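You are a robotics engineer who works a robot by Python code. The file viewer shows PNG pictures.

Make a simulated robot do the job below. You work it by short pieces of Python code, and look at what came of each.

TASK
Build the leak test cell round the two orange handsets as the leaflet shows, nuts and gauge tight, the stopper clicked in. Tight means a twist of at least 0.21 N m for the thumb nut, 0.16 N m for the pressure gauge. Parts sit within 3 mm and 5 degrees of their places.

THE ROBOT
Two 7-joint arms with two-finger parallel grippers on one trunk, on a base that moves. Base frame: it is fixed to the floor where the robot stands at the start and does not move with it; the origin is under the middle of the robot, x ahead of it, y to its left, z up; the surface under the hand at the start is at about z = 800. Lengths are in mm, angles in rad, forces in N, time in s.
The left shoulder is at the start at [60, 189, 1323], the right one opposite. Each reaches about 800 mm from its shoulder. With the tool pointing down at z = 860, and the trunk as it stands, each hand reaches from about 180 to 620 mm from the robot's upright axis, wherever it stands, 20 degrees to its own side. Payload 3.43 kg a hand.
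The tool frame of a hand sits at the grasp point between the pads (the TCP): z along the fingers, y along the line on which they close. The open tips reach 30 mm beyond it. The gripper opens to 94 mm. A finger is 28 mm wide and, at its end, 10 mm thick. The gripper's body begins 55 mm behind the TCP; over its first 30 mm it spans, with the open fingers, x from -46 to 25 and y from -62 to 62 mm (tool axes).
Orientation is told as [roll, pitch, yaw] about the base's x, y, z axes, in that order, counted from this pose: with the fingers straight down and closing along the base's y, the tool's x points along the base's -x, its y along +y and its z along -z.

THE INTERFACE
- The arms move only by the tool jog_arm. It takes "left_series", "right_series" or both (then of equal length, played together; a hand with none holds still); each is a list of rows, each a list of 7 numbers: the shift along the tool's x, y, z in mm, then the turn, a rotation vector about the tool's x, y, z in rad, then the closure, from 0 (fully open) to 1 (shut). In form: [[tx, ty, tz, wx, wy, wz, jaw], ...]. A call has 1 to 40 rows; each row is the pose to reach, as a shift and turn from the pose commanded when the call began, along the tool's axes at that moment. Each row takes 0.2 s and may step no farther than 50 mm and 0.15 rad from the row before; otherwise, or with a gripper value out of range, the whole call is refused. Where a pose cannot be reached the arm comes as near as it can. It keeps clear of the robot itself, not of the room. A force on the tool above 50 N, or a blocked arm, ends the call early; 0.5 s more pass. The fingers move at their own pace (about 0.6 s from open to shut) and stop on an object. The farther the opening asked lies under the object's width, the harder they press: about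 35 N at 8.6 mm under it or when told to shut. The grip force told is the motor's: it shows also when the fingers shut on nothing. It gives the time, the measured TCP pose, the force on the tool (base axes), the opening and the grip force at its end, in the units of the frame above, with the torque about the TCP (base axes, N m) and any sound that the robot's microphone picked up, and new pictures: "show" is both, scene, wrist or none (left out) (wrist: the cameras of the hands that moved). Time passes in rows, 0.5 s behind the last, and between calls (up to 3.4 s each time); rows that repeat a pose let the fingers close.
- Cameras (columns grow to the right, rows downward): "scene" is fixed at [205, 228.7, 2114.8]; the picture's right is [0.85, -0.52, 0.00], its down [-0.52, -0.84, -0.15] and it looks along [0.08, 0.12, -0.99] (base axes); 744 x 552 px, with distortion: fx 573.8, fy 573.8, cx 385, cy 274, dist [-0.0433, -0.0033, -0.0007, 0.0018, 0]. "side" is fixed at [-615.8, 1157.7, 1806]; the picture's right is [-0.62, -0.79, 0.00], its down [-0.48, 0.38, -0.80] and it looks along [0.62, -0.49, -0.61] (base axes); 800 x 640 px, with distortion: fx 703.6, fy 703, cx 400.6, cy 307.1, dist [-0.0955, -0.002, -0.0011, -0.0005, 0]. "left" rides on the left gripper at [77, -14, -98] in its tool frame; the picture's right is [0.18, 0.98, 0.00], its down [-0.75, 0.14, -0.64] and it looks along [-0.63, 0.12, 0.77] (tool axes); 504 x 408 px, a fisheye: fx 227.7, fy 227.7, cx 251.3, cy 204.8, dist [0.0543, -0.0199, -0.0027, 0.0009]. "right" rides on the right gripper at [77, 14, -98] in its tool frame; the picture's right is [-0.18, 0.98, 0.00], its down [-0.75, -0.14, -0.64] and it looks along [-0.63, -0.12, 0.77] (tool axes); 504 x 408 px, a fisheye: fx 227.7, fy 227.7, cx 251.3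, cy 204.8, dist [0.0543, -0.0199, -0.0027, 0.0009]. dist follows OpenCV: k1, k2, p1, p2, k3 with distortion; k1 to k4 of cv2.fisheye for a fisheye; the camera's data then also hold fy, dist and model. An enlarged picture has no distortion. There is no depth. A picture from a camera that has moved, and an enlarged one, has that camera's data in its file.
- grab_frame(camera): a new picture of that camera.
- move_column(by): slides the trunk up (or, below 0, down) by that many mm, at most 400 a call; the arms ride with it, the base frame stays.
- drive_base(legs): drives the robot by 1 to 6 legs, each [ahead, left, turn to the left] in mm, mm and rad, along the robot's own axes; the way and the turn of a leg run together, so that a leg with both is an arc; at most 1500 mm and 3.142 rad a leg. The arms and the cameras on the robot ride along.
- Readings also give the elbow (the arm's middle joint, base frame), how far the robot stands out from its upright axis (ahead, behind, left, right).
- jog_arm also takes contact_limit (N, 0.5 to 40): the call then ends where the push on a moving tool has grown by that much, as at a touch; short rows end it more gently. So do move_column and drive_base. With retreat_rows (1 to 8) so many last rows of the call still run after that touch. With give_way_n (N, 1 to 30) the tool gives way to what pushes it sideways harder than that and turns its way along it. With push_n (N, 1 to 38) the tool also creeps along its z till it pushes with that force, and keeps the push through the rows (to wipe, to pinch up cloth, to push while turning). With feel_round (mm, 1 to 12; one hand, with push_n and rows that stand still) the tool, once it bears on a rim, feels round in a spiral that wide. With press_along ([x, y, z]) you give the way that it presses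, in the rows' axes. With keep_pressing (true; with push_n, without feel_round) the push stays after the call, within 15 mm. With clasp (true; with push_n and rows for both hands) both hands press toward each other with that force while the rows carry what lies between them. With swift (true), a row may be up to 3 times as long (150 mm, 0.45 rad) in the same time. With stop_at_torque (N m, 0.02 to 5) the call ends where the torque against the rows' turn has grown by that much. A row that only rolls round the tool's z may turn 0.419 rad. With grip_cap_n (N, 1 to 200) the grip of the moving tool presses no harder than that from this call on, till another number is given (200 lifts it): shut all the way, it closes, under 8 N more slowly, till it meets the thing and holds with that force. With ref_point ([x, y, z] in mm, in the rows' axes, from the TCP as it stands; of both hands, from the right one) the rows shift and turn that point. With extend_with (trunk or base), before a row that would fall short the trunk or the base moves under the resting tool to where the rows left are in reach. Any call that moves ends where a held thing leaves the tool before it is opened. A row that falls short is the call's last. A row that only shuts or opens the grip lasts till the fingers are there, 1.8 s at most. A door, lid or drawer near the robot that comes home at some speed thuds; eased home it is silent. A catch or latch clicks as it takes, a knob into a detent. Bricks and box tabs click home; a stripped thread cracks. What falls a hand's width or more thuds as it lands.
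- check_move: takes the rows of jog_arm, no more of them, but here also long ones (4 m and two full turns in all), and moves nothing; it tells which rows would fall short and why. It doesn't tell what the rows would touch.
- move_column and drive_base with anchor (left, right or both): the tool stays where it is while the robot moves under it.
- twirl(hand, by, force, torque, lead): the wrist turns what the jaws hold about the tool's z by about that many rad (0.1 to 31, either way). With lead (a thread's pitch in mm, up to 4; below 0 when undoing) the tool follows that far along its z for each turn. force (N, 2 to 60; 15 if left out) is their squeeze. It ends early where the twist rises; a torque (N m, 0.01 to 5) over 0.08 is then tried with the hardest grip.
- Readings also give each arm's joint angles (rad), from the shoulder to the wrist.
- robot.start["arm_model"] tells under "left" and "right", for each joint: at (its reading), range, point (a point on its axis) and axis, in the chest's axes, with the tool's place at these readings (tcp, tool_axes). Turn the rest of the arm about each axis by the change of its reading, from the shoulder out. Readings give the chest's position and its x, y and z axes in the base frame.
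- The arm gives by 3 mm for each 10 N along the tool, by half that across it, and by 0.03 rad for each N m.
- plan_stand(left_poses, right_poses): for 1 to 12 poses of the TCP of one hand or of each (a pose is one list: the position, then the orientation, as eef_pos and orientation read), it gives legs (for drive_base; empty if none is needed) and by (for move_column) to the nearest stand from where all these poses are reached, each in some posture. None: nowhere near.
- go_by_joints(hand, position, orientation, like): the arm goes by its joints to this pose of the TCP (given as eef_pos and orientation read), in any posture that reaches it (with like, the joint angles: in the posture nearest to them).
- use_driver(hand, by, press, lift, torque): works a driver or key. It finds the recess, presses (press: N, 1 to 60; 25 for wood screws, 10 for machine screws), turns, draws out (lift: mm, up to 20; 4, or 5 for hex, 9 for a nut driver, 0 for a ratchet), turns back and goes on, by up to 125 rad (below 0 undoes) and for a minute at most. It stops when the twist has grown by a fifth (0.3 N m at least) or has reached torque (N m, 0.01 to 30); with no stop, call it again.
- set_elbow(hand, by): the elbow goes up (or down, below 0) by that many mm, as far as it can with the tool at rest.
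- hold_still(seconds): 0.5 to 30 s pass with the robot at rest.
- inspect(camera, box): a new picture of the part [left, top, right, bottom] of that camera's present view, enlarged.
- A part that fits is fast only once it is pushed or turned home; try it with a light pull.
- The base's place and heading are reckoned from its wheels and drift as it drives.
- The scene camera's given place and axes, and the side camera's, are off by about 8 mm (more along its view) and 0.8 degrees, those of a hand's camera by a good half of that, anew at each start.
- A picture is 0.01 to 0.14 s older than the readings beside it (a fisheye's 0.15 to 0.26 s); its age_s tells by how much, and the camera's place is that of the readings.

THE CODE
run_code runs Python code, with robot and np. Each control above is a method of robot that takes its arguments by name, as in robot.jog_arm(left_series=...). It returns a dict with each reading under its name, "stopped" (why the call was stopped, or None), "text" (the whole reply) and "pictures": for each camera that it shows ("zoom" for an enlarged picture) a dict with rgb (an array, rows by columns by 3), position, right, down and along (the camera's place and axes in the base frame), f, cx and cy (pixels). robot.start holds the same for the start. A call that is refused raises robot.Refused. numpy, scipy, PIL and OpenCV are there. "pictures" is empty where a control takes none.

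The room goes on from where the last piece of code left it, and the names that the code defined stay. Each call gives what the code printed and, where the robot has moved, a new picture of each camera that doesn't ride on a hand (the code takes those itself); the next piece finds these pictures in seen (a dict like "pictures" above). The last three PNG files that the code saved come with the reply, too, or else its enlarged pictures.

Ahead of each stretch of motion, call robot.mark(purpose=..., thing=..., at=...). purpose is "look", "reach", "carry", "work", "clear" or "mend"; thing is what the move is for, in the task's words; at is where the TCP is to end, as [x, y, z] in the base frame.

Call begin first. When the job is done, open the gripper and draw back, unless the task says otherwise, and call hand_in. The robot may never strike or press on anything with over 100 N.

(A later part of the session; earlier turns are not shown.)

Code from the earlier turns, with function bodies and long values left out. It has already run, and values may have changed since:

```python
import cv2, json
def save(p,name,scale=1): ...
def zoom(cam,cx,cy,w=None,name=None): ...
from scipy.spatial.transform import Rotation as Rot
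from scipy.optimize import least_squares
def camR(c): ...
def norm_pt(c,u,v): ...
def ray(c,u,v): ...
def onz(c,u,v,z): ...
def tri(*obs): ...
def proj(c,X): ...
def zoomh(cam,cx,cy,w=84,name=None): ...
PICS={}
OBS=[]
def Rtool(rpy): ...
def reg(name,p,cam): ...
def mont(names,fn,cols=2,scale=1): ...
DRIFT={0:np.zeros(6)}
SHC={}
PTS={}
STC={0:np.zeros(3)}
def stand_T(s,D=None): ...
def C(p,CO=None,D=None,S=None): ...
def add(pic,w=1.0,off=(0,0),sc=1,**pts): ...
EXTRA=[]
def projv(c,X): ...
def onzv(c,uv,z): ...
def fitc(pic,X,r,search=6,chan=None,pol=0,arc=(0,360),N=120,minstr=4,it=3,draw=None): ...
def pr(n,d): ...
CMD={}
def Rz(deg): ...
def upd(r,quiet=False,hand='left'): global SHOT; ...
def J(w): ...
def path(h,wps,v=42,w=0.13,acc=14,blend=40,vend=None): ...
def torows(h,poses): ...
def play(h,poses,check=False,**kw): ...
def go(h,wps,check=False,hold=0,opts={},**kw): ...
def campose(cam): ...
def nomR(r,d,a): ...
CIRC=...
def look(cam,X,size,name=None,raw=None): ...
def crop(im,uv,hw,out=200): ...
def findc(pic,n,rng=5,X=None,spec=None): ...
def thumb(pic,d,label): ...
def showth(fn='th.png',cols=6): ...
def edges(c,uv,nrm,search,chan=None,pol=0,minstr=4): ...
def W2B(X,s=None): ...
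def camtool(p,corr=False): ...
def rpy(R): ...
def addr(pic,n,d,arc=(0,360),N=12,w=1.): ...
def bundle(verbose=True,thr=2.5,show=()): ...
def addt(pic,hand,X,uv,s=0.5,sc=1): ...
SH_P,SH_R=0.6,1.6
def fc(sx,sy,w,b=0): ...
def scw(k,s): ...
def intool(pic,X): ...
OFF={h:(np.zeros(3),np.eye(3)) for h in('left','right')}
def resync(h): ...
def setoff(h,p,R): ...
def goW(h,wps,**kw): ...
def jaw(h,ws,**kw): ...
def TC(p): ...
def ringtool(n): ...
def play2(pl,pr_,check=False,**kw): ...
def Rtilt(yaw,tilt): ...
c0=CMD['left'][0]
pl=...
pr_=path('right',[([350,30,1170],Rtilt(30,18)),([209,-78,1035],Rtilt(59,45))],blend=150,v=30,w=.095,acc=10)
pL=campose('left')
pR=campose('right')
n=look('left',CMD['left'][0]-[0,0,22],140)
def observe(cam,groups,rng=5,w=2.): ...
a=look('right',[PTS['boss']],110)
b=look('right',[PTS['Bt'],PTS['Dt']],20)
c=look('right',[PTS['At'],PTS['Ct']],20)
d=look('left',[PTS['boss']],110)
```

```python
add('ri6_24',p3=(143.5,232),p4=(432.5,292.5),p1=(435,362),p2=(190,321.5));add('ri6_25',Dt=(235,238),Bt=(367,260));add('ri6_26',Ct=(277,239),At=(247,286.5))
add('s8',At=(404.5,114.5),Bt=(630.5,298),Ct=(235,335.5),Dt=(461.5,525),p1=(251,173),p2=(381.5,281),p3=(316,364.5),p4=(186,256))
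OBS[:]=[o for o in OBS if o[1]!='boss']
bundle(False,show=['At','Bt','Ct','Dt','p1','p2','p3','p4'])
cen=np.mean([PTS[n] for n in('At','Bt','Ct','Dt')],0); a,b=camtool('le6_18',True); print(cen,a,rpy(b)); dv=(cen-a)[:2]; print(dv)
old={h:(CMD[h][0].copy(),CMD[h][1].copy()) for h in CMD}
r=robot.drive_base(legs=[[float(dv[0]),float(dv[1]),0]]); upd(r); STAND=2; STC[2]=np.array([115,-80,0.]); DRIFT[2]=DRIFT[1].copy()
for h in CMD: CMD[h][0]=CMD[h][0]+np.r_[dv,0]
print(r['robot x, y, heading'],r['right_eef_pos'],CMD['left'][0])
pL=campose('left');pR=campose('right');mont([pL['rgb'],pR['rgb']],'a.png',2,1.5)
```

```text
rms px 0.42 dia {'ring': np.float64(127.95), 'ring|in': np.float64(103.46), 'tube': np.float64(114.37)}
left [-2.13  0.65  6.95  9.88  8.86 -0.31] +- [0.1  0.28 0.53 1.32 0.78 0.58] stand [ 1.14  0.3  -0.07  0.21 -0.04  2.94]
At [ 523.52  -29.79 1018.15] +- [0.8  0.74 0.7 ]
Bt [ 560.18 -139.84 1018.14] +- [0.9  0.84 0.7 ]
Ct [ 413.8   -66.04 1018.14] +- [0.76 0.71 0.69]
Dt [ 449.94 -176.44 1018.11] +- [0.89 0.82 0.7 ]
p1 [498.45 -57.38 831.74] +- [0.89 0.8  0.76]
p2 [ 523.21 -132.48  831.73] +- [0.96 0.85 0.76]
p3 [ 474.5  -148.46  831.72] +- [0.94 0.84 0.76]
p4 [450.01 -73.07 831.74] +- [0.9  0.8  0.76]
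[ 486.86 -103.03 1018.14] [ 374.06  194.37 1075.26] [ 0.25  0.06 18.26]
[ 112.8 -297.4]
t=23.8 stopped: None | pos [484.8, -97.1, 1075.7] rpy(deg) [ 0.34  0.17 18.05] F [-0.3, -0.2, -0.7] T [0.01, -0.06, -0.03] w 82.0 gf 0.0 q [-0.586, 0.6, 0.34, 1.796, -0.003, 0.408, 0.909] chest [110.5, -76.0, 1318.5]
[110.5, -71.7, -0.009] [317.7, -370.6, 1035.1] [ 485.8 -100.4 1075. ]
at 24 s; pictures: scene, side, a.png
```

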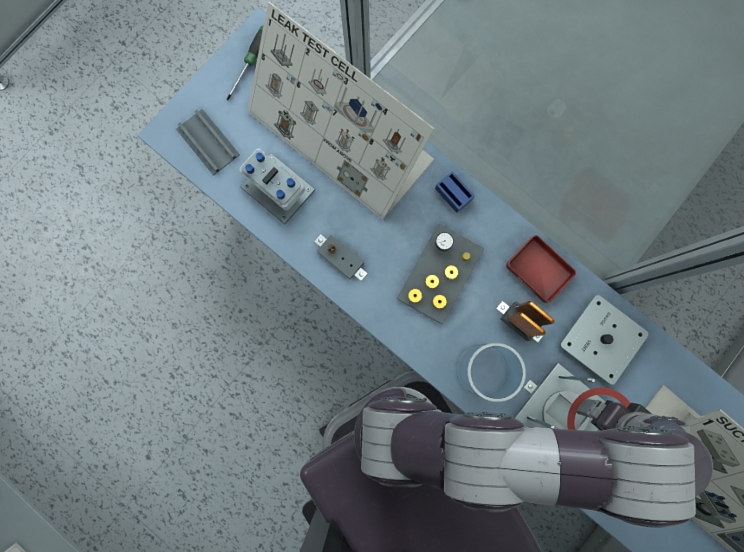

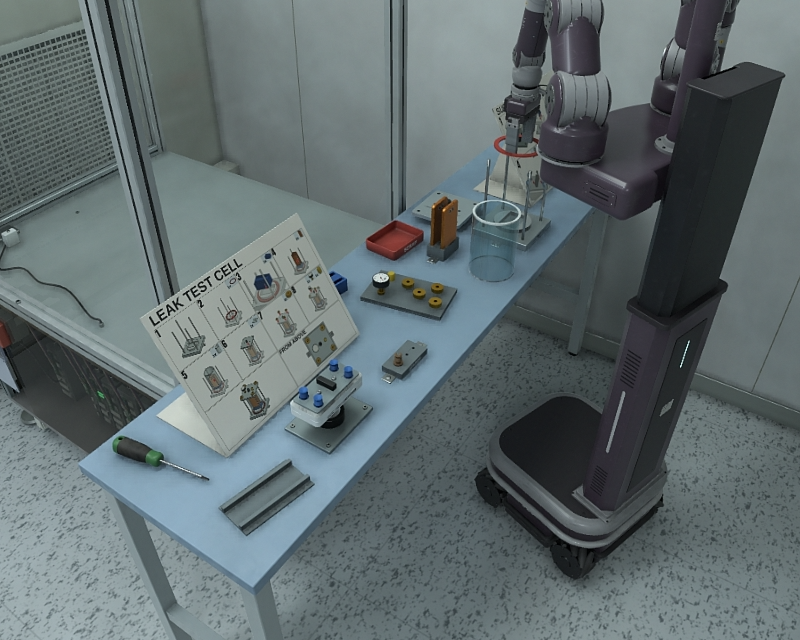

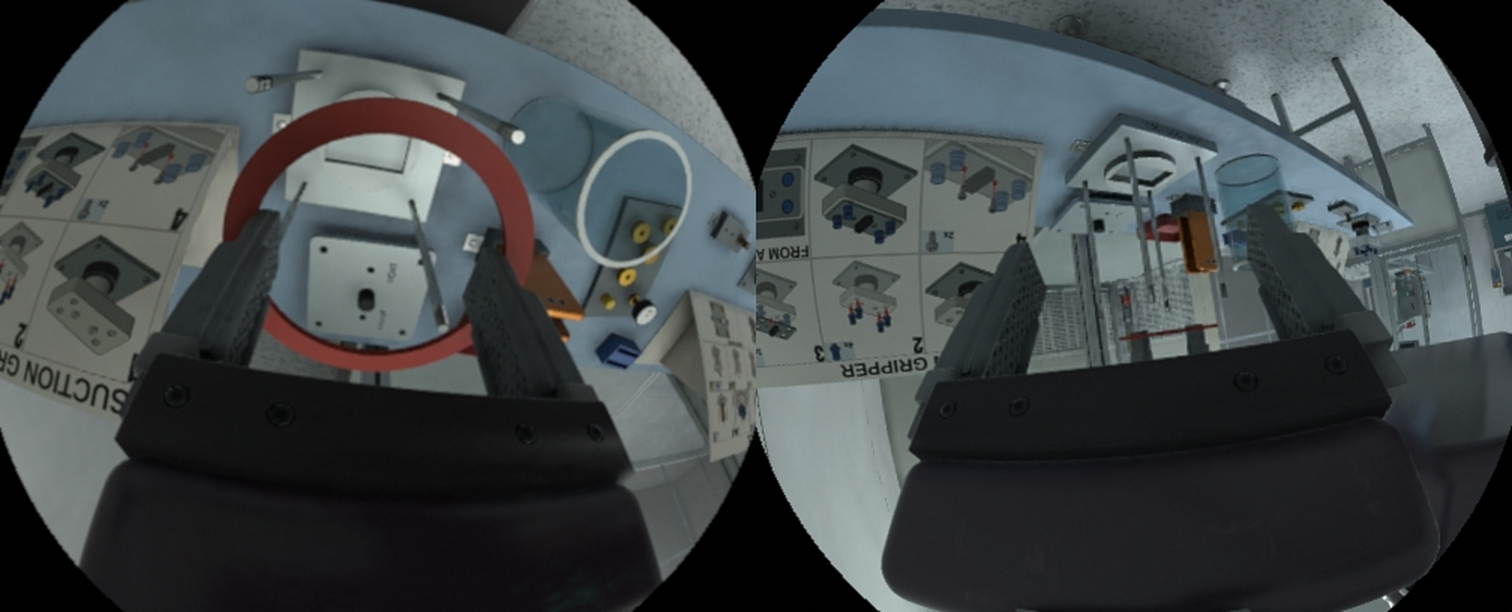

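```python
CIRC['lg']=CIRC['lv']=(4.62,1,None)
for n in('lh1','lh2','lh3','lh4'): CIRC[n]=(4.9,1,None)
observe('left',[['lh1','lh2','lh3','lh4','lg','lv'],['tube'],['n1','g']],9)
showth()
names=[look('left',PTS[n],24) for n in('Dt','Ct','At')]+[look('left',[PTS['p1'],PTS['p2']],20),look('right',[PTS[n] for n in('p1','p2','p3','p4')],20),look('right',[PTS[n] for n in('At','Bt','Ct','Dt')],20)]
print(names);mont(names,'a.png',3)
```

```text
le7_28 lh1 [ 0.51 -0.89] D 9.70 n 120 mad 0.04 
le7_28 lh2 [ 0.23 -1.06] D 9.70 n 114 mad 0.03 
le7_28 lh3 [-0.1  -0.47] D 9.86 n 120 mad 0.04 
le7_28 lh4 [ 0.31 -0.3 ] D 9.82 n 67 mad 0.03 SKIP
le7_28 lg [ 0.31 -0.89] D 9.19 n 120 mad 0.07 
le7_28 lv [ 0.13 -0.49] D 9.31 n 120 mad 0.08 
le7_29 tube [0.05 0.72] D 114.37 n 120 mad 0.08 
le7_30 n1 [1.26 0.35] D 8.08 n 120 mad 0.04 
le7_30 g [1.43 0.22] D 36.13 n 120 mad 0.02 
['le7_31', 'le7_32', 'le7_33', 'le7_34', 'ri7_35', 'ri7_36']
at 24 s; pictures: th.png, a.png
```

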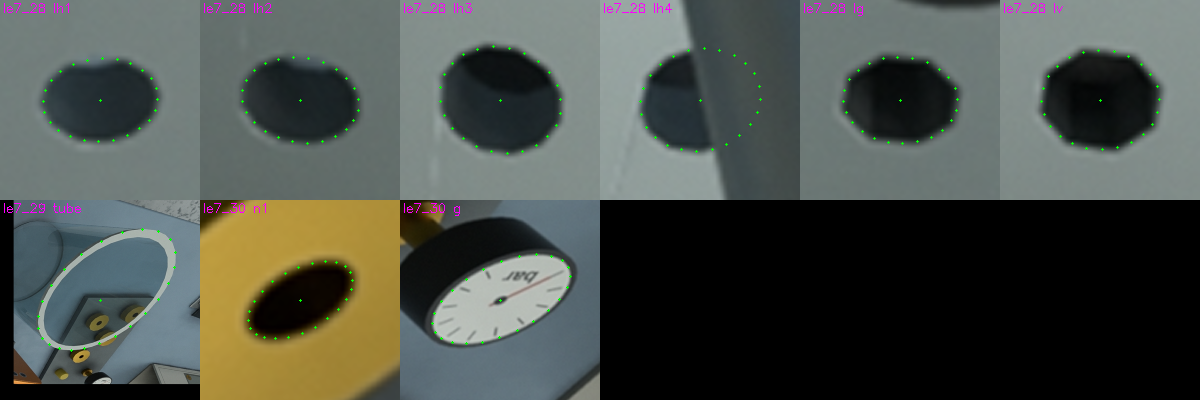

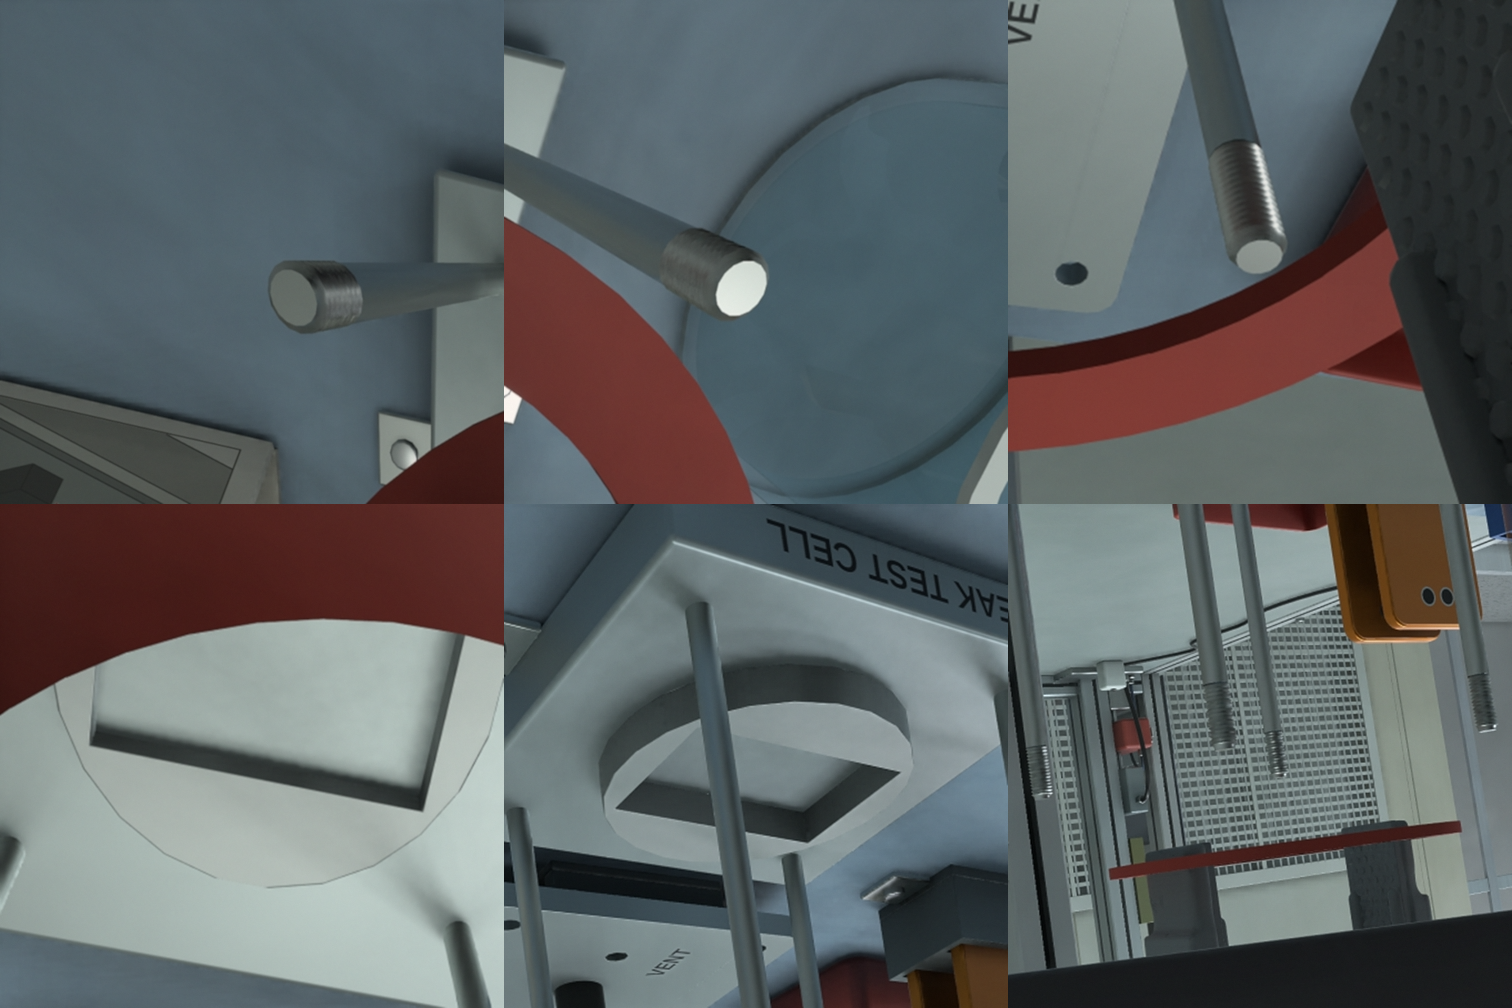

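```python
add('le7_31',Dt=(293,297));add('le7_32',Ct=(237,288));add('le7_33',At=(251,256.5));add('le7_34',p2=(89.5,240),p1=(423.5,307.5))
add('ri7_35',p2=(111,304),p1=(304,339),p4=(396,268));add('ri7_36',Bt=(36,293),Dt=(216,246),At=(271,273.5),Ct=(479,226.5))
bundle(False,show=['At','Bt','Ct','Dt','p1','p2','p3','p4'])
def cell():
    A,B,C_,D=[PTS[n] for n in('At','Bt','Ct','Dt')]; u=(A+B-C_-D)/2; v=(A+C_-B-D)/2
    return (A+B+C_+D)/4, np.degrees((np.arctan2(u[1],u[0])+np.arctan2(-v[0],v[1]))/2), np.mean([PTS['p%d'%i] for i in(1,2,3,4)],0)
cen,YAW,pc=cell();print(cen,YAW,pc)
setoff('left',*camtool('le7_31',True))
wps=[([pc[0],pc[1],1040],Rz(YAW)),([pc[0],pc[1],872],Rz(YAW))]
goW('left',wps,v=26,acc=9,blend=15,check=True)
if np.linalg.norm(OFF['left'][0])<8:
    robot.mark(purpose='carry',thing='red sealing ring',at=[486,-103,863])
    r=goW('left',wps,v=26,acc=9,blend=15)
    pL=campose('left');pR=campose('right');mont([pL['rgb'],pR['rgb']],'a.png',2,1.5)
    n=look('left',pc+[0,0,8],135);ringtool(n);save(PICS[n],'b.png',2);print(n)
```

```text
rms px 0.46 dia {'ring': np.float64(127.94), 'ring|in': np.float64(103.45), 'tube': np.float64(114.44)}
  out ('d1', 'Ct') [ 0.22 -2.56]
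left [-2.13  0.51  7.01  9.07  8.87 -0.48] +- [0.1  0.27 0.51 1.16 0.74 0.57] stand [ 1.31  0.5  -0.15  0.06 -0.04  6.  ]
At [ 523.8   -29.63 1018.8 ] +- [0.72 0.69 0.59]
Bt [ 560.06 -139.68 1018.77] +- [0.83 0.79 0.6 ]
Ct [ 413.7   -65.9  1018.79] +- [0.7  0.67 0.59]
Dt [ 450.09 -176.29 1018.78] +- [0.79 0.77 0.59]
p1 [498.83 -57.25 831.89] +- [0.77 0.73 0.65]
p2 [ 523.54 -132.57  831.87] +- [0.83 0.79 0.65]
p3 [ 474.89 -148.52  831.87] +- [0.86 0.79 0.65]
p4 [450.47 -73.16 831.87] +- [0.8  0.75 0.65]
[ 486.91 -102.87 1018.79] 18.280779032633053 [ 486.93 -102.88  831.88]
true [ 485.46  -96.42 1075.1 ] [ 0.31  0.05 18.34] off [-0.34  3.98  0.1 ] [4.88 2.6  2.51]
11 rows: every row is in reach
t=26.6 stopped: None | pos [484.6, -102.1, 870.9] rpy(deg) [ 0.34  0.17 18.05] F [0.0, 0.2, -0.3] T [0.02, -0.04, 0.01] w 82.0 gf 0.1 q [-0.599, 1.183, 0.424, 1.379, -0.009, 0.159, 0.927] chest [110.8, -76.1, 1318.5]
    {"left joints allow a turn about the tool's z of": [3.84, -2.094]}
   read-cmd [-2.67  4.75 -1.  ] mrad [ 9.66  7.31 -1.57]
ring in tool [-0.34 -0.15 22.14] D=127.93 n=92 mad=0.14
inner [-0.11 -0.14 22.14] D=103.68 n=87 mad=0.04
le8_37
at 27 s; pictures: scene, side, a.png, b.png
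```

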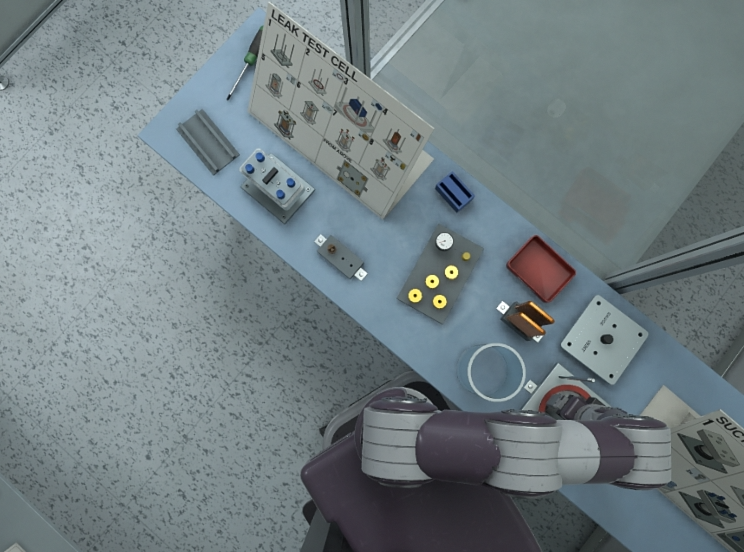

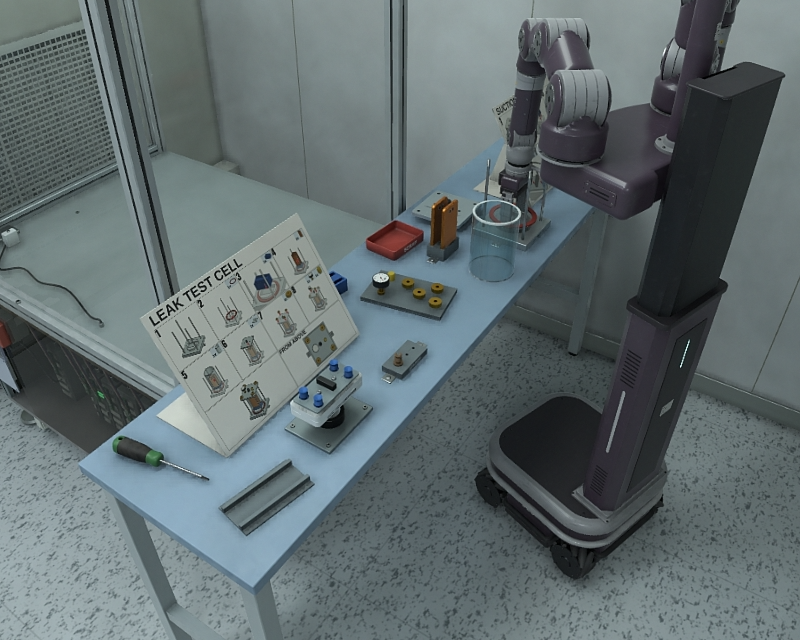

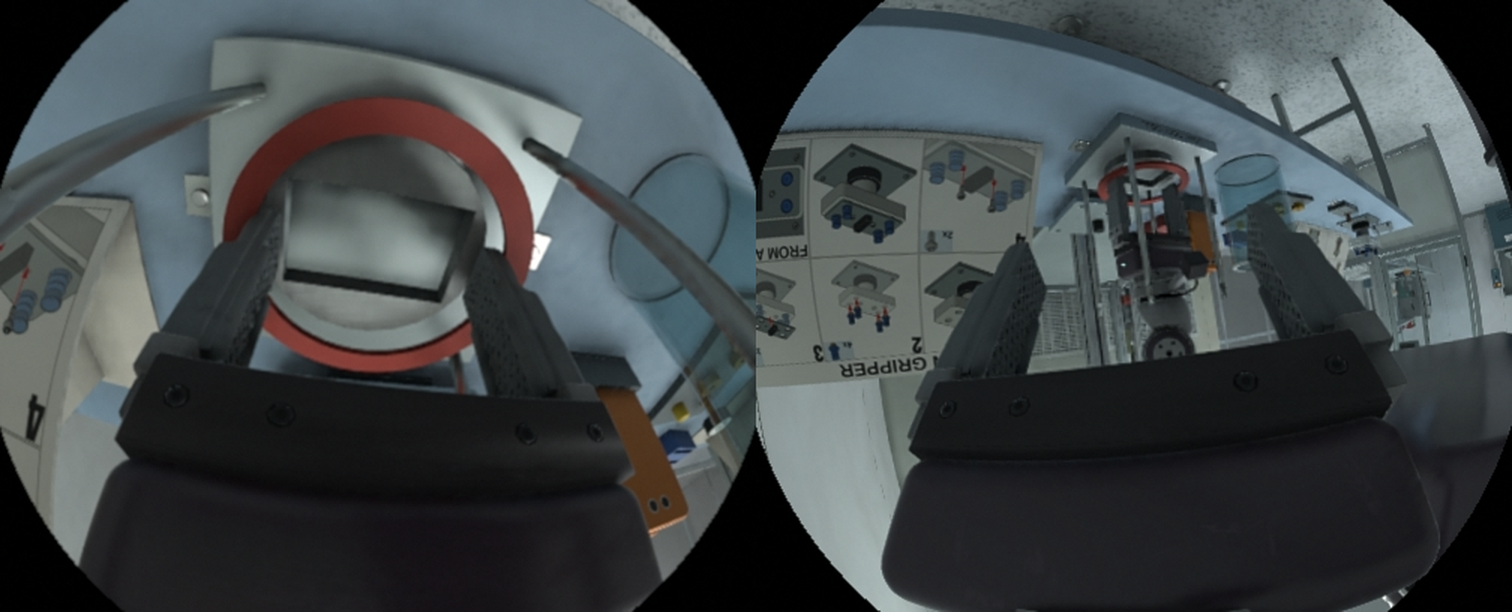

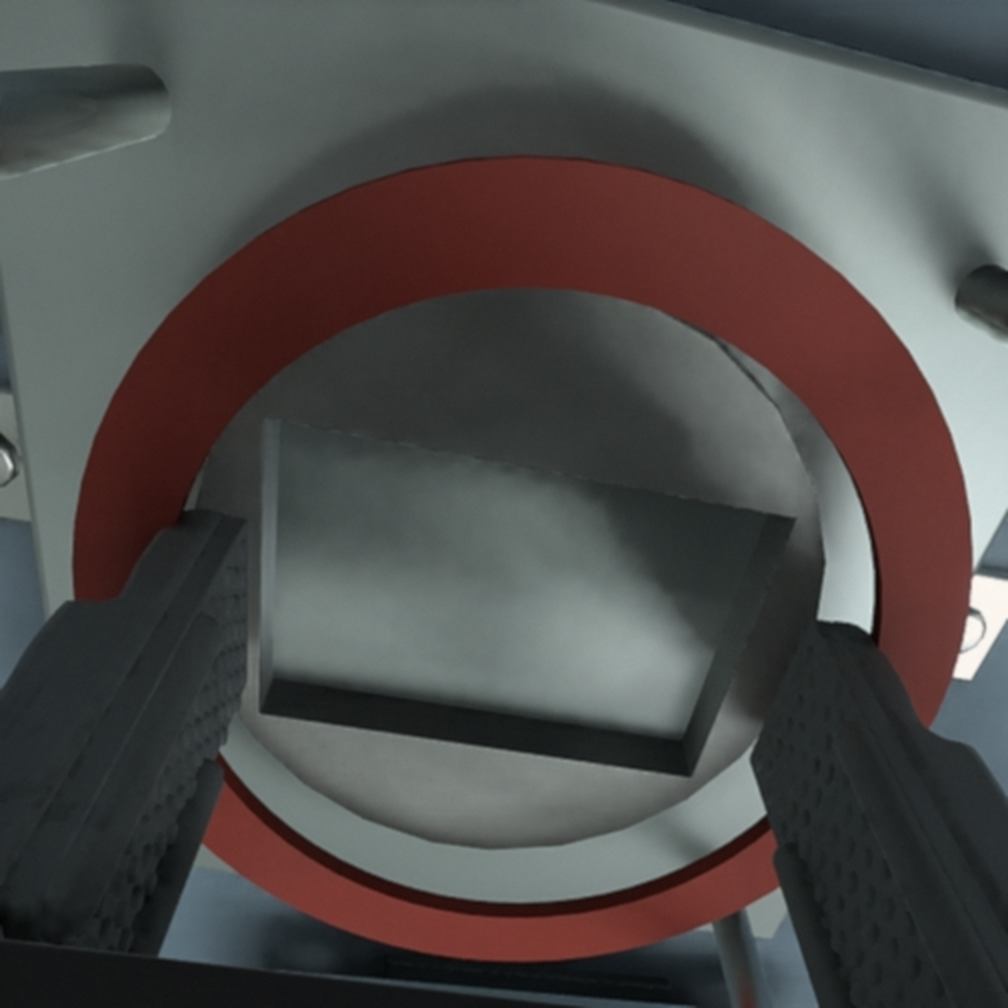

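```python
def fitline(c,A,B,search=5,chan=None,pol=0,rng=(.08,.92),N=50,minstr=1.):
    """A,B pixel ends; returns homogeneous line, inlier points"""
    A=np.array(A,float);B=np.array(B,float)
    for k in range(2):
        t=(B-A)/np.linalg.norm(B-A); n=np.array([t[1],-t[0]]); s=np.linspace(*rng,N); uv=A+s[:,None]*(B-A)
        e,ok=edges(c,uv,np.tile(n,(N,1)),search if k==0 else min(search,2.),chan,pol,minstr); y=((e-uv)@n)[ok]; x=s[ok]
        r=least_squares(lambda p:p[0]*(1-x)+p[1]*x-y,[np.median(y)]*2,loss='cauchy',f_scale=.4); A=A+r.x[0]*n;B=B+r.x[1]*n
    return np.cross(np.r_[A,1],np.r_[B,1]),e[ok][np.abs(r.fun)<.8],(A,B)
def fitquad(pic,uv,search=2.5,**kw):
    c=PICS[pic]; L=[fitline(c,uv[i],uv[(i+1)%4],search,**kw) for i in range(4)]
    o=[np.cross(L[i-1][0],L[i][0]) for i in range(4)]; o=np.array([p[:2]/p[2] for p in o]); print(pic,'inl',[len(l[1]) for l in L],'moved',np.linalg.norm(o-uv,axis=1)); return o
q=fitquad('le8_37',np.array([(692,777),(260,712),(263,418),(796,519)])/2-.25)
add('le8_37',3,p1=q[0],p2=q[1],p3=q[2],p4=q[3])
def obsq(pic,names): return np.array([[o[2:4] for o in OBS if o[0]==pic and o[1]==n][0] for n in names])
PN=['p1','p2','p3','p4']
for pic in('s8','s1','ri6_24'):
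    q=fitquad(pic,obsq(pic,PN),2); add(pic,2,**dict(zip(PN,q)))
q=fitquad('sc1_9',projv(C('sc1_9'),[PTS[n] for n in PN]),2);add('sc1_9',2,**dict(zip(PN,q)))
EXTRA.clear()
EXTRA.append(lambda P,D:np.r_[(P['p1']-P['p2']+P['p3']-P['p4'])[:2]/.05,(np.linalg.norm(P['p1']-P['p3'])-np.linalg.norm(P['p2']-P['p4']))/.05])
def sq(P,ns):
    c=np.mean([P[n] for n in ns],0)[:2]; v=[P[n][:2]-c for n in ns]; rot=lambda a:np.array([a[1],-a[0]])
    return np.concatenate([rot(v[i])-v[i+1] for i in range(3)])/.05
EXTRA.append(lambda P,D:np.r_[sq(P,['At','Bt','Dt','Ct']),sq(P,['lh1','lh2','lh3','lh4']),(np.mean([P[n] for n in PN],0)-np.mean([P[n] for n in('At','Bt','Ct','Dt')],0))[:2]/.05])
bundle(False,show=['At','Bt','Ct','Dt']+PN)
cen,YAW,pc=cell();print(cen,YAW,pc,np.linalg.norm(PTS['At']-PTS['Bt']),np.linalg.norm(PTS['lh1']-PTS['lh2']),np.linalg.norm(PTS['p1']-PTS['p2']),np.linalg.norm(PTS['p3']-PTS['p2']))
setoff('left',*camtool('le8_37',True));print(intool('le8_37',pc))
n=look('right',pc+[0,0,10],135);save(PICS[n]['rgb'][::-1,::-1],'a.png',2)
```

```text
le8_37 inl [50, 50, 37, 41] moved [0.48 0.94 1.   0.57]
s8 inl [50, 50, 50, 50] moved [1.45 0.53 1.58 2.04]
s1 inl [50, 50, 50, 50] moved [1.63 0.4  1.16 1.34]
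ri6_24 inl [50, 50, 50, 50] moved [1.03 0.63 0.27 1.64]
sc1_9 inl [50, 50, 50, 50] moved [0.74 0.53 1.29 2.2 ]
rms px 0.47 dia {'ring': np.float64(127.94), 'ring|in': np.float64(103.45), 'tube': np.float64(114.47)}
  out ('d1', 'Ct') [ 0.45 -2.55]
left [-2.11  0.39  6.93  8.09  8.81 -0.66] +- [0.1  0.25 0.5  1.02 0.73 0.56] stand [ 1.18  0.47 -0.13  0.05 -0.06  6.01]
At [ 523.97  -29.53 1018.78] +- [0.72 0.68 0.56]
Bt [ 560.37 -139.79 1018.74] +- [0.8  0.76 0.56]
Ct [ 413.7   -65.91 1018.76] +- [0.71 0.65 0.56]
Dt [ 450.09 -176.2  1018.76] +- [0.79 0.74 0.56]
p1 [499.08 -57.03 831.68] +- [0.72 0.68 0.58]
p2 [ 523.95 -132.57  831.71] +- [0.78 0.73 0.59]
p3 [ 474.98 -148.7   831.8 ] +- [0.78 0.72 0.59]
p4 [450.11 -73.14 831.8 ] +- [0.72 0.67 0.58]
[ 487.03 -102.86 1018.76] 18.26431463444237 [ 487.03 -102.86  831.75] 116.11336157402968 115.94047485867574 79.5256227642701 51.5532948360347
true [ 485.53 -101.21  871.42] [ 0.3   0.05 18.36] off [-1.74  5.65 -0.47] [9.52 5.03 3.89]
[-0.94 -2.25 39.66]
at 27 s; pictures: a.png
```

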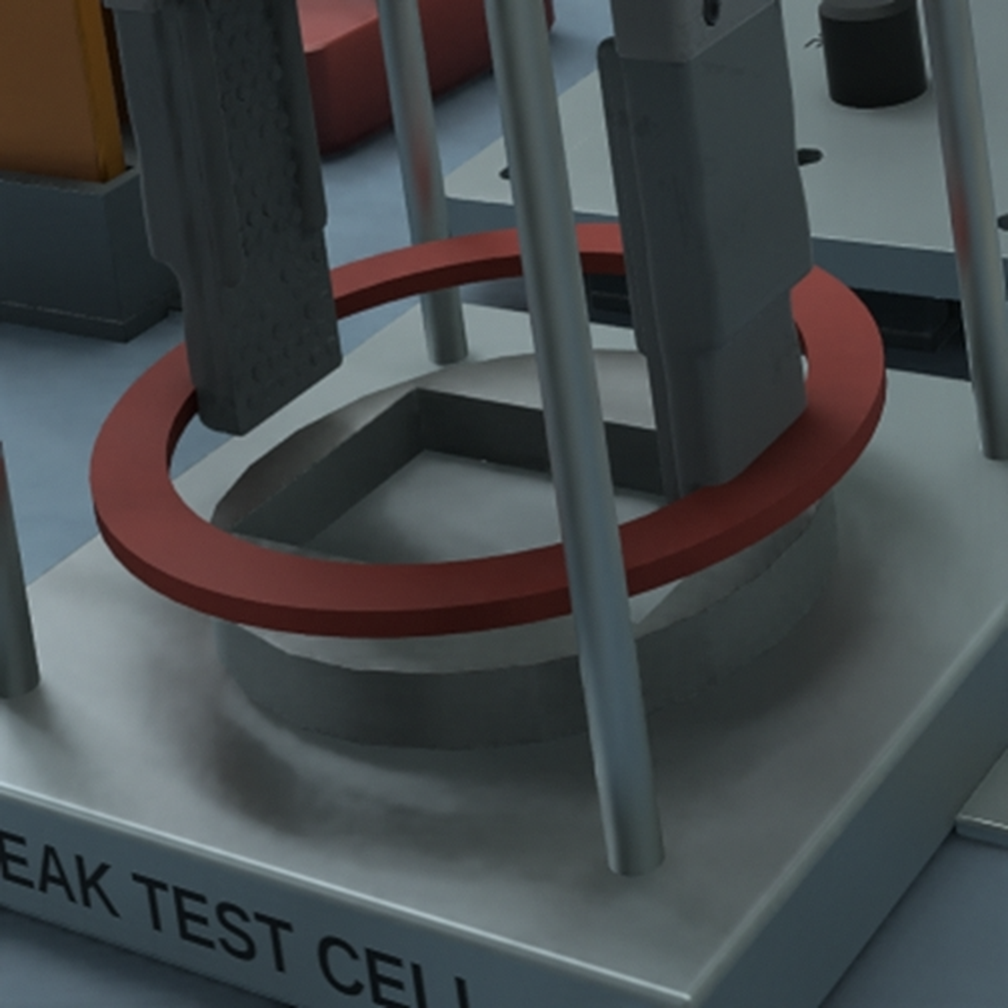

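```python
_,Rt=camtool('le8_37',True)
tgt=pc-Rt@np.array([-.15,-.15,31.0])
r=goW('left',[(tgt,None)],v=6,acc=4)
def PnP(pics_pts,verbose=True):
    """true tool pose from known world points: list of (pic,X,uv,w); returns p,R"""
    q0=PICS[pics_pts[0][0]]; key=(q0['cam'],q0['shot']); a,b=camtool(q0); pri=.5*np.r_[q0['tp']-a,Rot.from_matrix(q0['tR']@b.T).as_rotvec()*1e3]
    def f(x):
        S={key:x}; r=[(projv(C(p,S=S),X)[0]-uv)*w for p,X,uv,w in pics_pts]
        return np.r_[np.concatenate(r),(x-pri)/np.array([1.]*3+[SH_R]*3)]
    s=least_squares(f,pri,loss='soft_l1',f_scale=2); SHC[key]=s.x
    if verbose: print('pnp',s.x,'res',s.fun[:-6])
    return camtool(q0,True)
n=look('left',pc+[0,0,8],135);print(n);rt=ringtool(n)
q=fitquad(n,projv(C(n),[PTS[k] for k in PN]),7);q=fitquad(n,q,2.5)
setoff('left',*PnP([(n,PTS[k],uv,3) for k,uv in zip(PN,q)]));print('boss in tool',intool(n,pc))
im=PICS[n]['rgb'].copy()
for p in q: cv2.circle(im,tuple(int(round(x)) for x in p),1,(0,255,0),-1)
m=look('right',pc+[0,0,10],135);mont([im,PICS[m]['rgb'][::-1,::-1]],'a.png',2,1.5)
```

```text
t=27.7 stopped: None | pos [486.1, -104.2, 862.8] rpy(deg) [ 0.34  0.17 18.05] F [-0.9, -0.6, 0.3] T [-0.01, -0.01, -0.01] w 82.0 gf 0.0 q [-0.597, 1.216, 0.417, 1.347, -0.007, 0.166, 0.925] chest [110.9, -76.0, 1318.5]
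    {"left joints allow a turn about the tool's z of": [3.84, -2.094]}
   read-cmd [-2.55  4.36 -0.42] mrad [ 9.66  7.31 -1.57]
le9_39
ring in tool [-0.28 -0.19 22.12] D=127.94 n=95 mad=0.16
inner [-0.12 -0.19 22.12] D=103.71 n=88 mad=0.05
le9_39 inl [50, 48, 38, 46] moved [1.86 3.11 3.16 2.48]
le9_39 inl [50, 48, 37, 46] moved [0.   0.01 0.09 0.18]
pnp [-0.08 -0.91  0.23 -0.75  0.81 -0.47] res [-0.09  0.6  -1.29 -0.08  1.01  0.48  0.05 -0.94]
true [ 487.59 -102.53  863.79] [ 0.35  0.05 18.38] off [-1.06  6.03  0.57] [10.45  5.36  4.18]
boss in tool [ 0.61 -0.34 32.04]
at 28 s; pictures: scene, side, a.png
```

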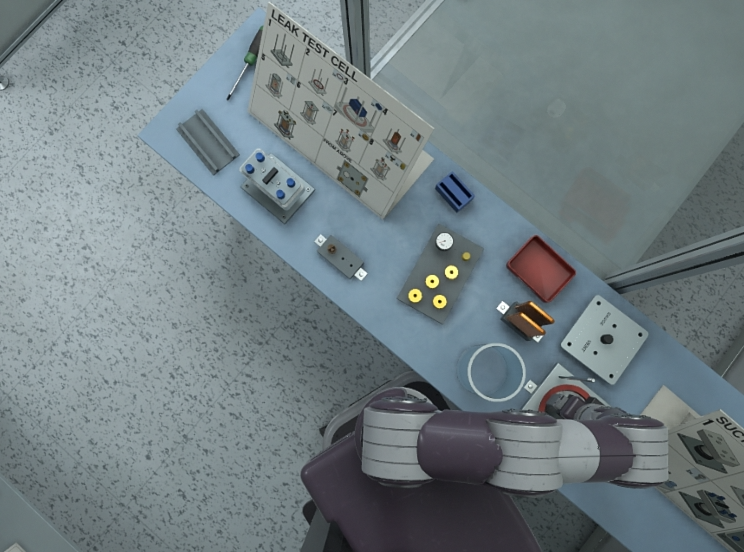

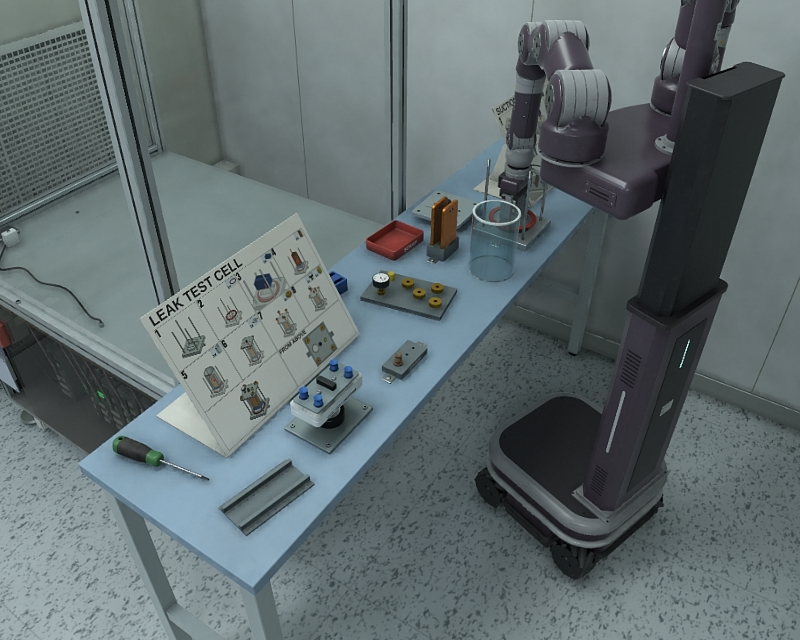

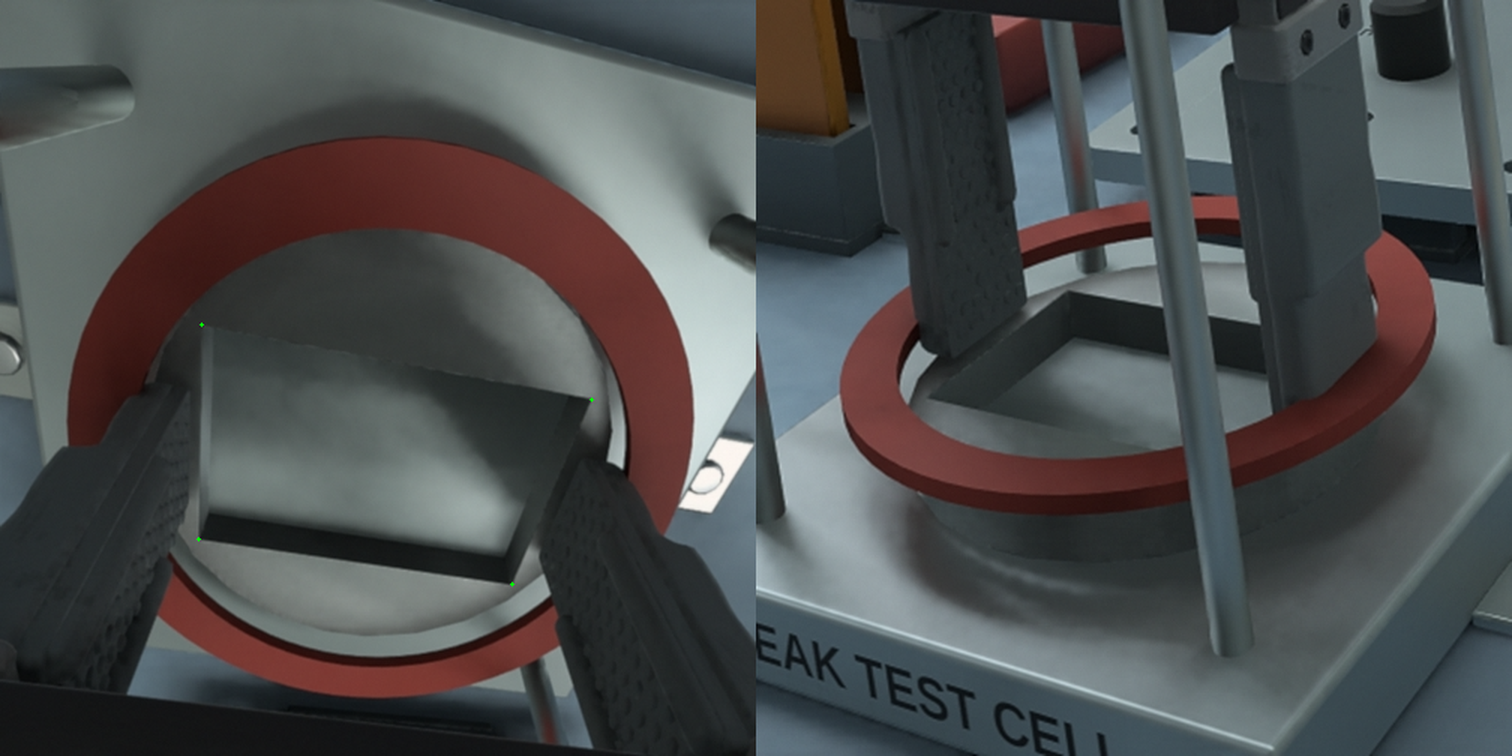

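```python
def asref(n,ref='ri7_35'):
    p=PICS[n];q=PICS[ref]
    for k in('position','right','down','along','shot','stand','tp','tR'): p[k]=q[k]
    p.pop('R0',None);return n
asref(m)
print(projv(C(m),[PTS['p1'],PTS['p4']]),503-(np.array([[1069-756,290],[928-756,399]])+.5)/1.5+.5)
pt,Rt=camtool(n,True);rw=pt+Rt@np.array([-.15,-.19,22.12]);print('ring by left',rw,'boss',pc)
im=PICS[m]['rgb'].copy()
az=np.degrees(np.arctan2(*(pc-C(m)['position'])[[1,0]]));print(az)
d=fitc(m,rw,63.9,4,chan=(1,-1,0),pol=-1,arc=(az-95,az+95),draw=im);pr('far outer',d)
d=fitc(m,rw,51.8,4,chan=(1,-1,0),pol=1,arc=(az+90,az+270),draw=im);pr('near inner',d)
print('lateral dir',-np.sin(np.radians(az)),np.cos(np.radians(az)))
```

```text
[[297.75 310.76]
 [392.68 239.27]] [[294.5  309.83]
 [388.5  237.17]]
ring by left [ 487.73 -102.54  841.67] boss [ 487.03 -102.86  831.75]
57.123918182349904
far outer [ 488.05 -102.82  841.67] D=127.46 n=73 mad=0.05
near inner [ 487.17 -104.52  841.67] D=103.04 n=91 mad=0.07
lateral dir -0.8398465401047819 0.5428239024527448
at 28 s; pictures: none, as the robot has not moved
```

```python
p0,R0_,j0=CMD['left']; p1_=p0+Rt@np.array([.55,-.15,1.3])
r=play('left',[(p1_,R0_,j0),(p1_,R0_,J(84)),(p1_,R0_,J(80.5)),(p1_,R0_,J(77)),(p1_,R0_,J(73.5))])
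print(r['text'][:200])
n=look('left',pc+[0,0,8],135);m=look('right',pc+[0,0,10],135);mont([n,PICS[m]['rgb'][::-1,::-1]],'a.png',2,1.5)
```

```text
t=29.3 stopped: None | pos [486.0, -104.7, 861.9] rpy(deg) [-0.06  0.11 17.93] F [-0.6, 0.9, 0.3] T [0.02, 0.03, 0.04] w 73.2 gf 0.0 q [-0.599, 1.216, 0.417, 1.351, 0.009, 0.157, 0.908] chest [110.8, -76.0, 1318.5]
    {'left_mean force': [0.37, 0.24, 1.07], 'right_mean force': [0.03, 0.18, -0.04], "left joints allow a turn about the tool's z of": [3.84, -2.094]}
   read-cmd [-2.18  4.17 -0.02] mrad [ 3.32  4.18 -3.56]
clock: 29.3
left_eef_pos: [486.0, -104.7, 861.9]
left_orientation: [-0.001, 0.002, 0.313]
left_wrist_force: [-0.6, 0.9, 0.3]
left_mean force: [0.37, 0.24, 1.07]
left_ft_torque: [0.02, 0.03, 0.04]
left
at 29 s; pictures: scene, side, a.png
```

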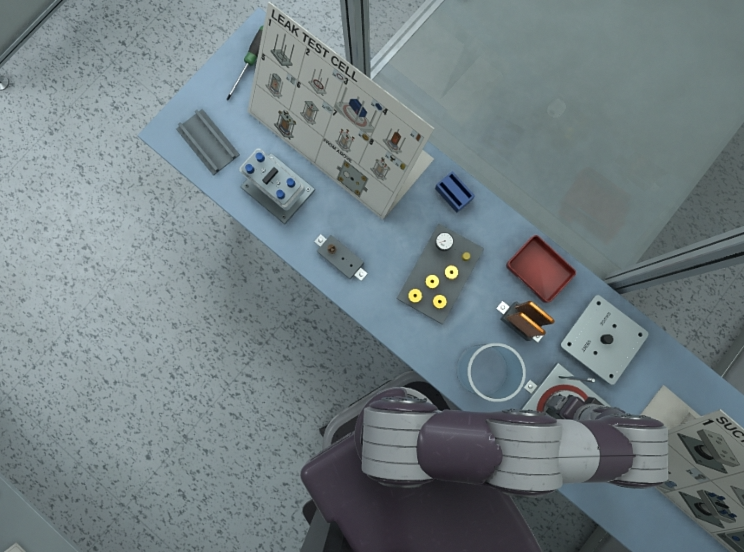

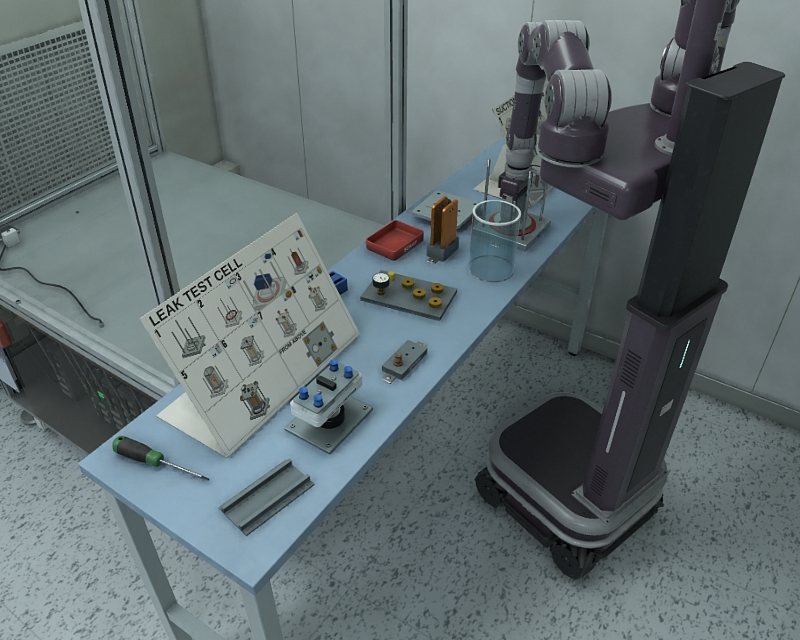

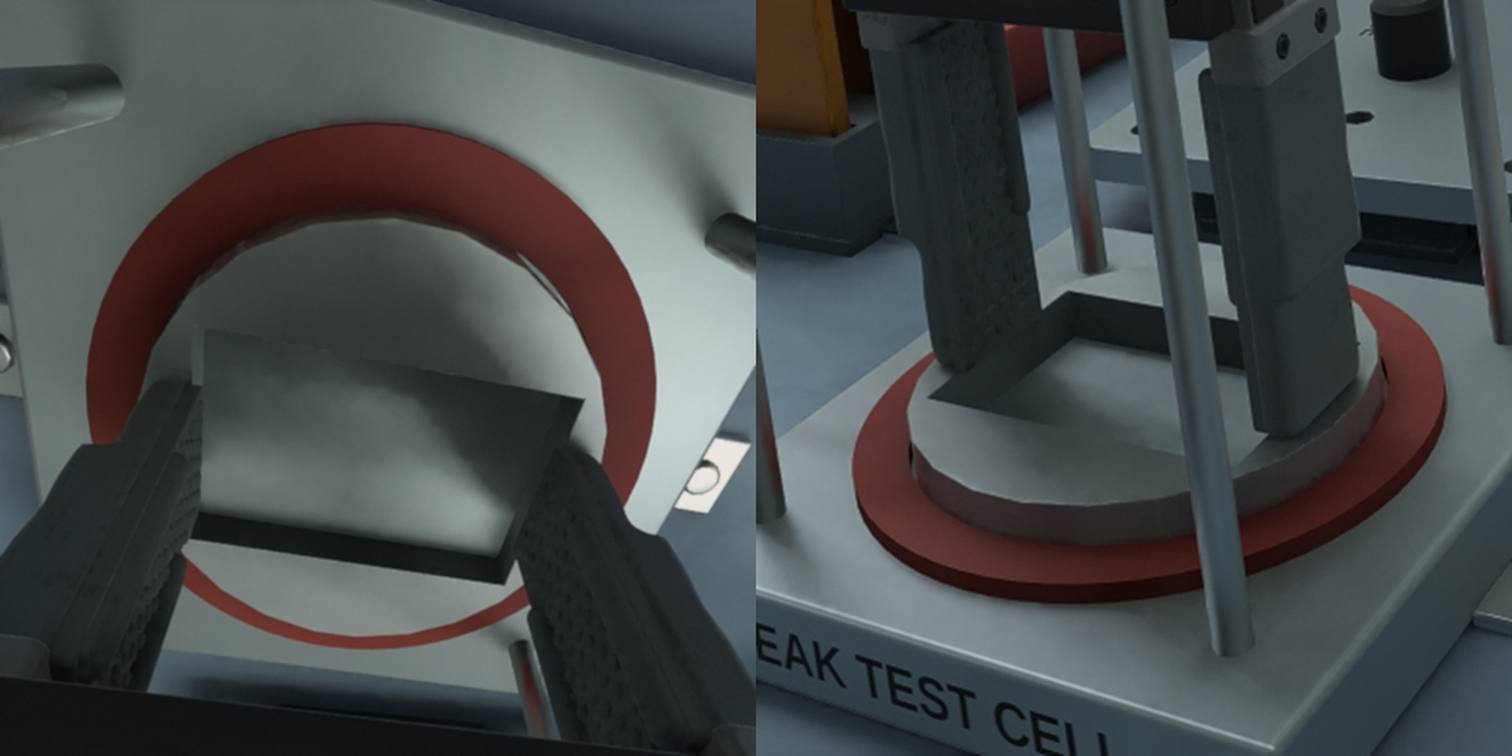

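```python
print('leaflet corner',tri((C('SC0'),434,128),(C('SD0'),298,213)))
HN=['h1','h2','h3','h4']
for pic in('s4','l0b'):
    q=fitquad(pic,obsq(pic,HN),2); add(pic,2,**dict(zip(HN,q)))
H=np.array([PTS[k] for k in HN]);hc=H.mean(0);v=(H[0]+H[1]-H[2]-H[3]);hy=np.degrees(np.arctan2(-v[0],v[1]));print(hc,hy)
# the tracked command frame is tilted against the true one: set it to the mean seen so far
def reframe(h,p,R): CMD[h][0]=np.array(p,float);CMD[h][1]=R;OFF[h]=(np.zeros(3),np.eye(3))
reframe('left',[487.2,-102.9,862.8],Rtool(np.radians([0.05,0.0,18.3])))
robot.mark(purpose='reach',thing='blue handset holder',at=[float(hc[0]),float(hc[1]),849])
wps=[([487,-103,1090],None,None),([hc[0]-5,hc[1]-45,1040],Rz(hy+1),0.),([hc[0],hc[1],888],Rz(hy),0.)]
ps=path('left',wps,blend=[45,130]);print(np.array([p[0] for p in ps]).round(0).tolist())
play('left',ps,check=True)
```

```text
leaflet corner (array([ 519.36,  532.23, 1065.17]), [1.9, 1.9])
Traceback (most recent call last):
  File "code29", line 5, in <module>
    q=fitquad(pic,obsq(pic,HN),2); add(pic,2,**dict(zip(HN,q)))
  File "code25", line 11, in fitquad
    c=PICS[pic]; L=[fitline(c,uv[i],uv[(i+1)%4],search,**kw) for i in range(4)]
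                    ~~~~~~~^^^^^^^^^^^^^^^^^^^^^^^^^^^^^^^^^
  File "code25", line 8, in fitline
    r=least_squares(lambda p:p[0]*(1-x)+p[1]*x-y,[np.median(y)]*2,loss='cauchy',f_scale=.4); A=A+r.x[0]*n;B=B+r.x[1]*n
ValueError: Initial guess is outside of provided bounds
at 29 s; pictures: none, as the robot has not moved
```

```python
for pic in('s4','l0b'):
    try: q=fitquad(pic,obsq(pic,HN),4); add(pic,2,**dict(zip(HN,q)))
    except Exception as e: print(pic,e)
H=np.array([PTS[k] for k in HN]);hc=H.mean(0);v=(H[0]+H[1]-H[2]-H[3]);hy=np.degrees(np.arctan2(-v[0],v[1]));print(hc,hy)
def reframe(h,p,R): CMD[h][0]=np.array(p,float);CMD[h][1]=R;OFF[h]=(np.zeros(3),np.eye(3))
reframe('left',[487.2,-102.9,862.8],Rtool(np.radians([0.05,0.0,18.3])))
wps=[([487,-103,1090],None,None),([hc[0]-5,hc[1]-45,1040],Rz(hy+1),0.),([hc[0],hc[1],888],Rz(hy),0.)]
ps=path('left',wps,blend=[45,130]);print(np.array([p[0] for p in ps]).round(0).tolist())
play('left',ps,check=True)
```

```text
s4 inl [48, 50, 50, 50] moved [2.41 1.5  0.94 0.76]
l0b inl [50, 50, 50, 50] moved [1.25 1.39 1.76 1.15]
[552.22 449.66 834.61] 9.125593299272984
[[487.0, -103.0, 872.0], [487.0, -103.0, 895.0], [487.0, -103.0, 932.0], [487.0, -103.0, 973.0], [487.0, -103.0, 1014.0], [487.0, -102.0, 1055.0], [490.0, -79.0, 1085.0], [495.0, -38.0, 1084.0], [499.0, 2.0, 1080.0], [504.0, 43.0, 1076.0], [509.0, 83.0, 1072.0], [514.0, 123.0, 1068.0], [519.0, 164.0, 1064.0], [523.0, 204.0, 1060.0], [528.0, 245.0, 1056.0], [533.0, 285.0, 1051.0], [538.0, 325.0, 1043.0], [542.0, 361.0, 1026.0], [546.0, 394.0, 1001.0], [549.0, 418.0, 969.0], [551.0, 435.0, 935.0], [552.0, 443.0, 909.0], [552.0, 448.0, 893.0], [552.0, 450.0, 888.0]]
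24 rows: every row is in reach
at 29 s; pictures: scene, side
```

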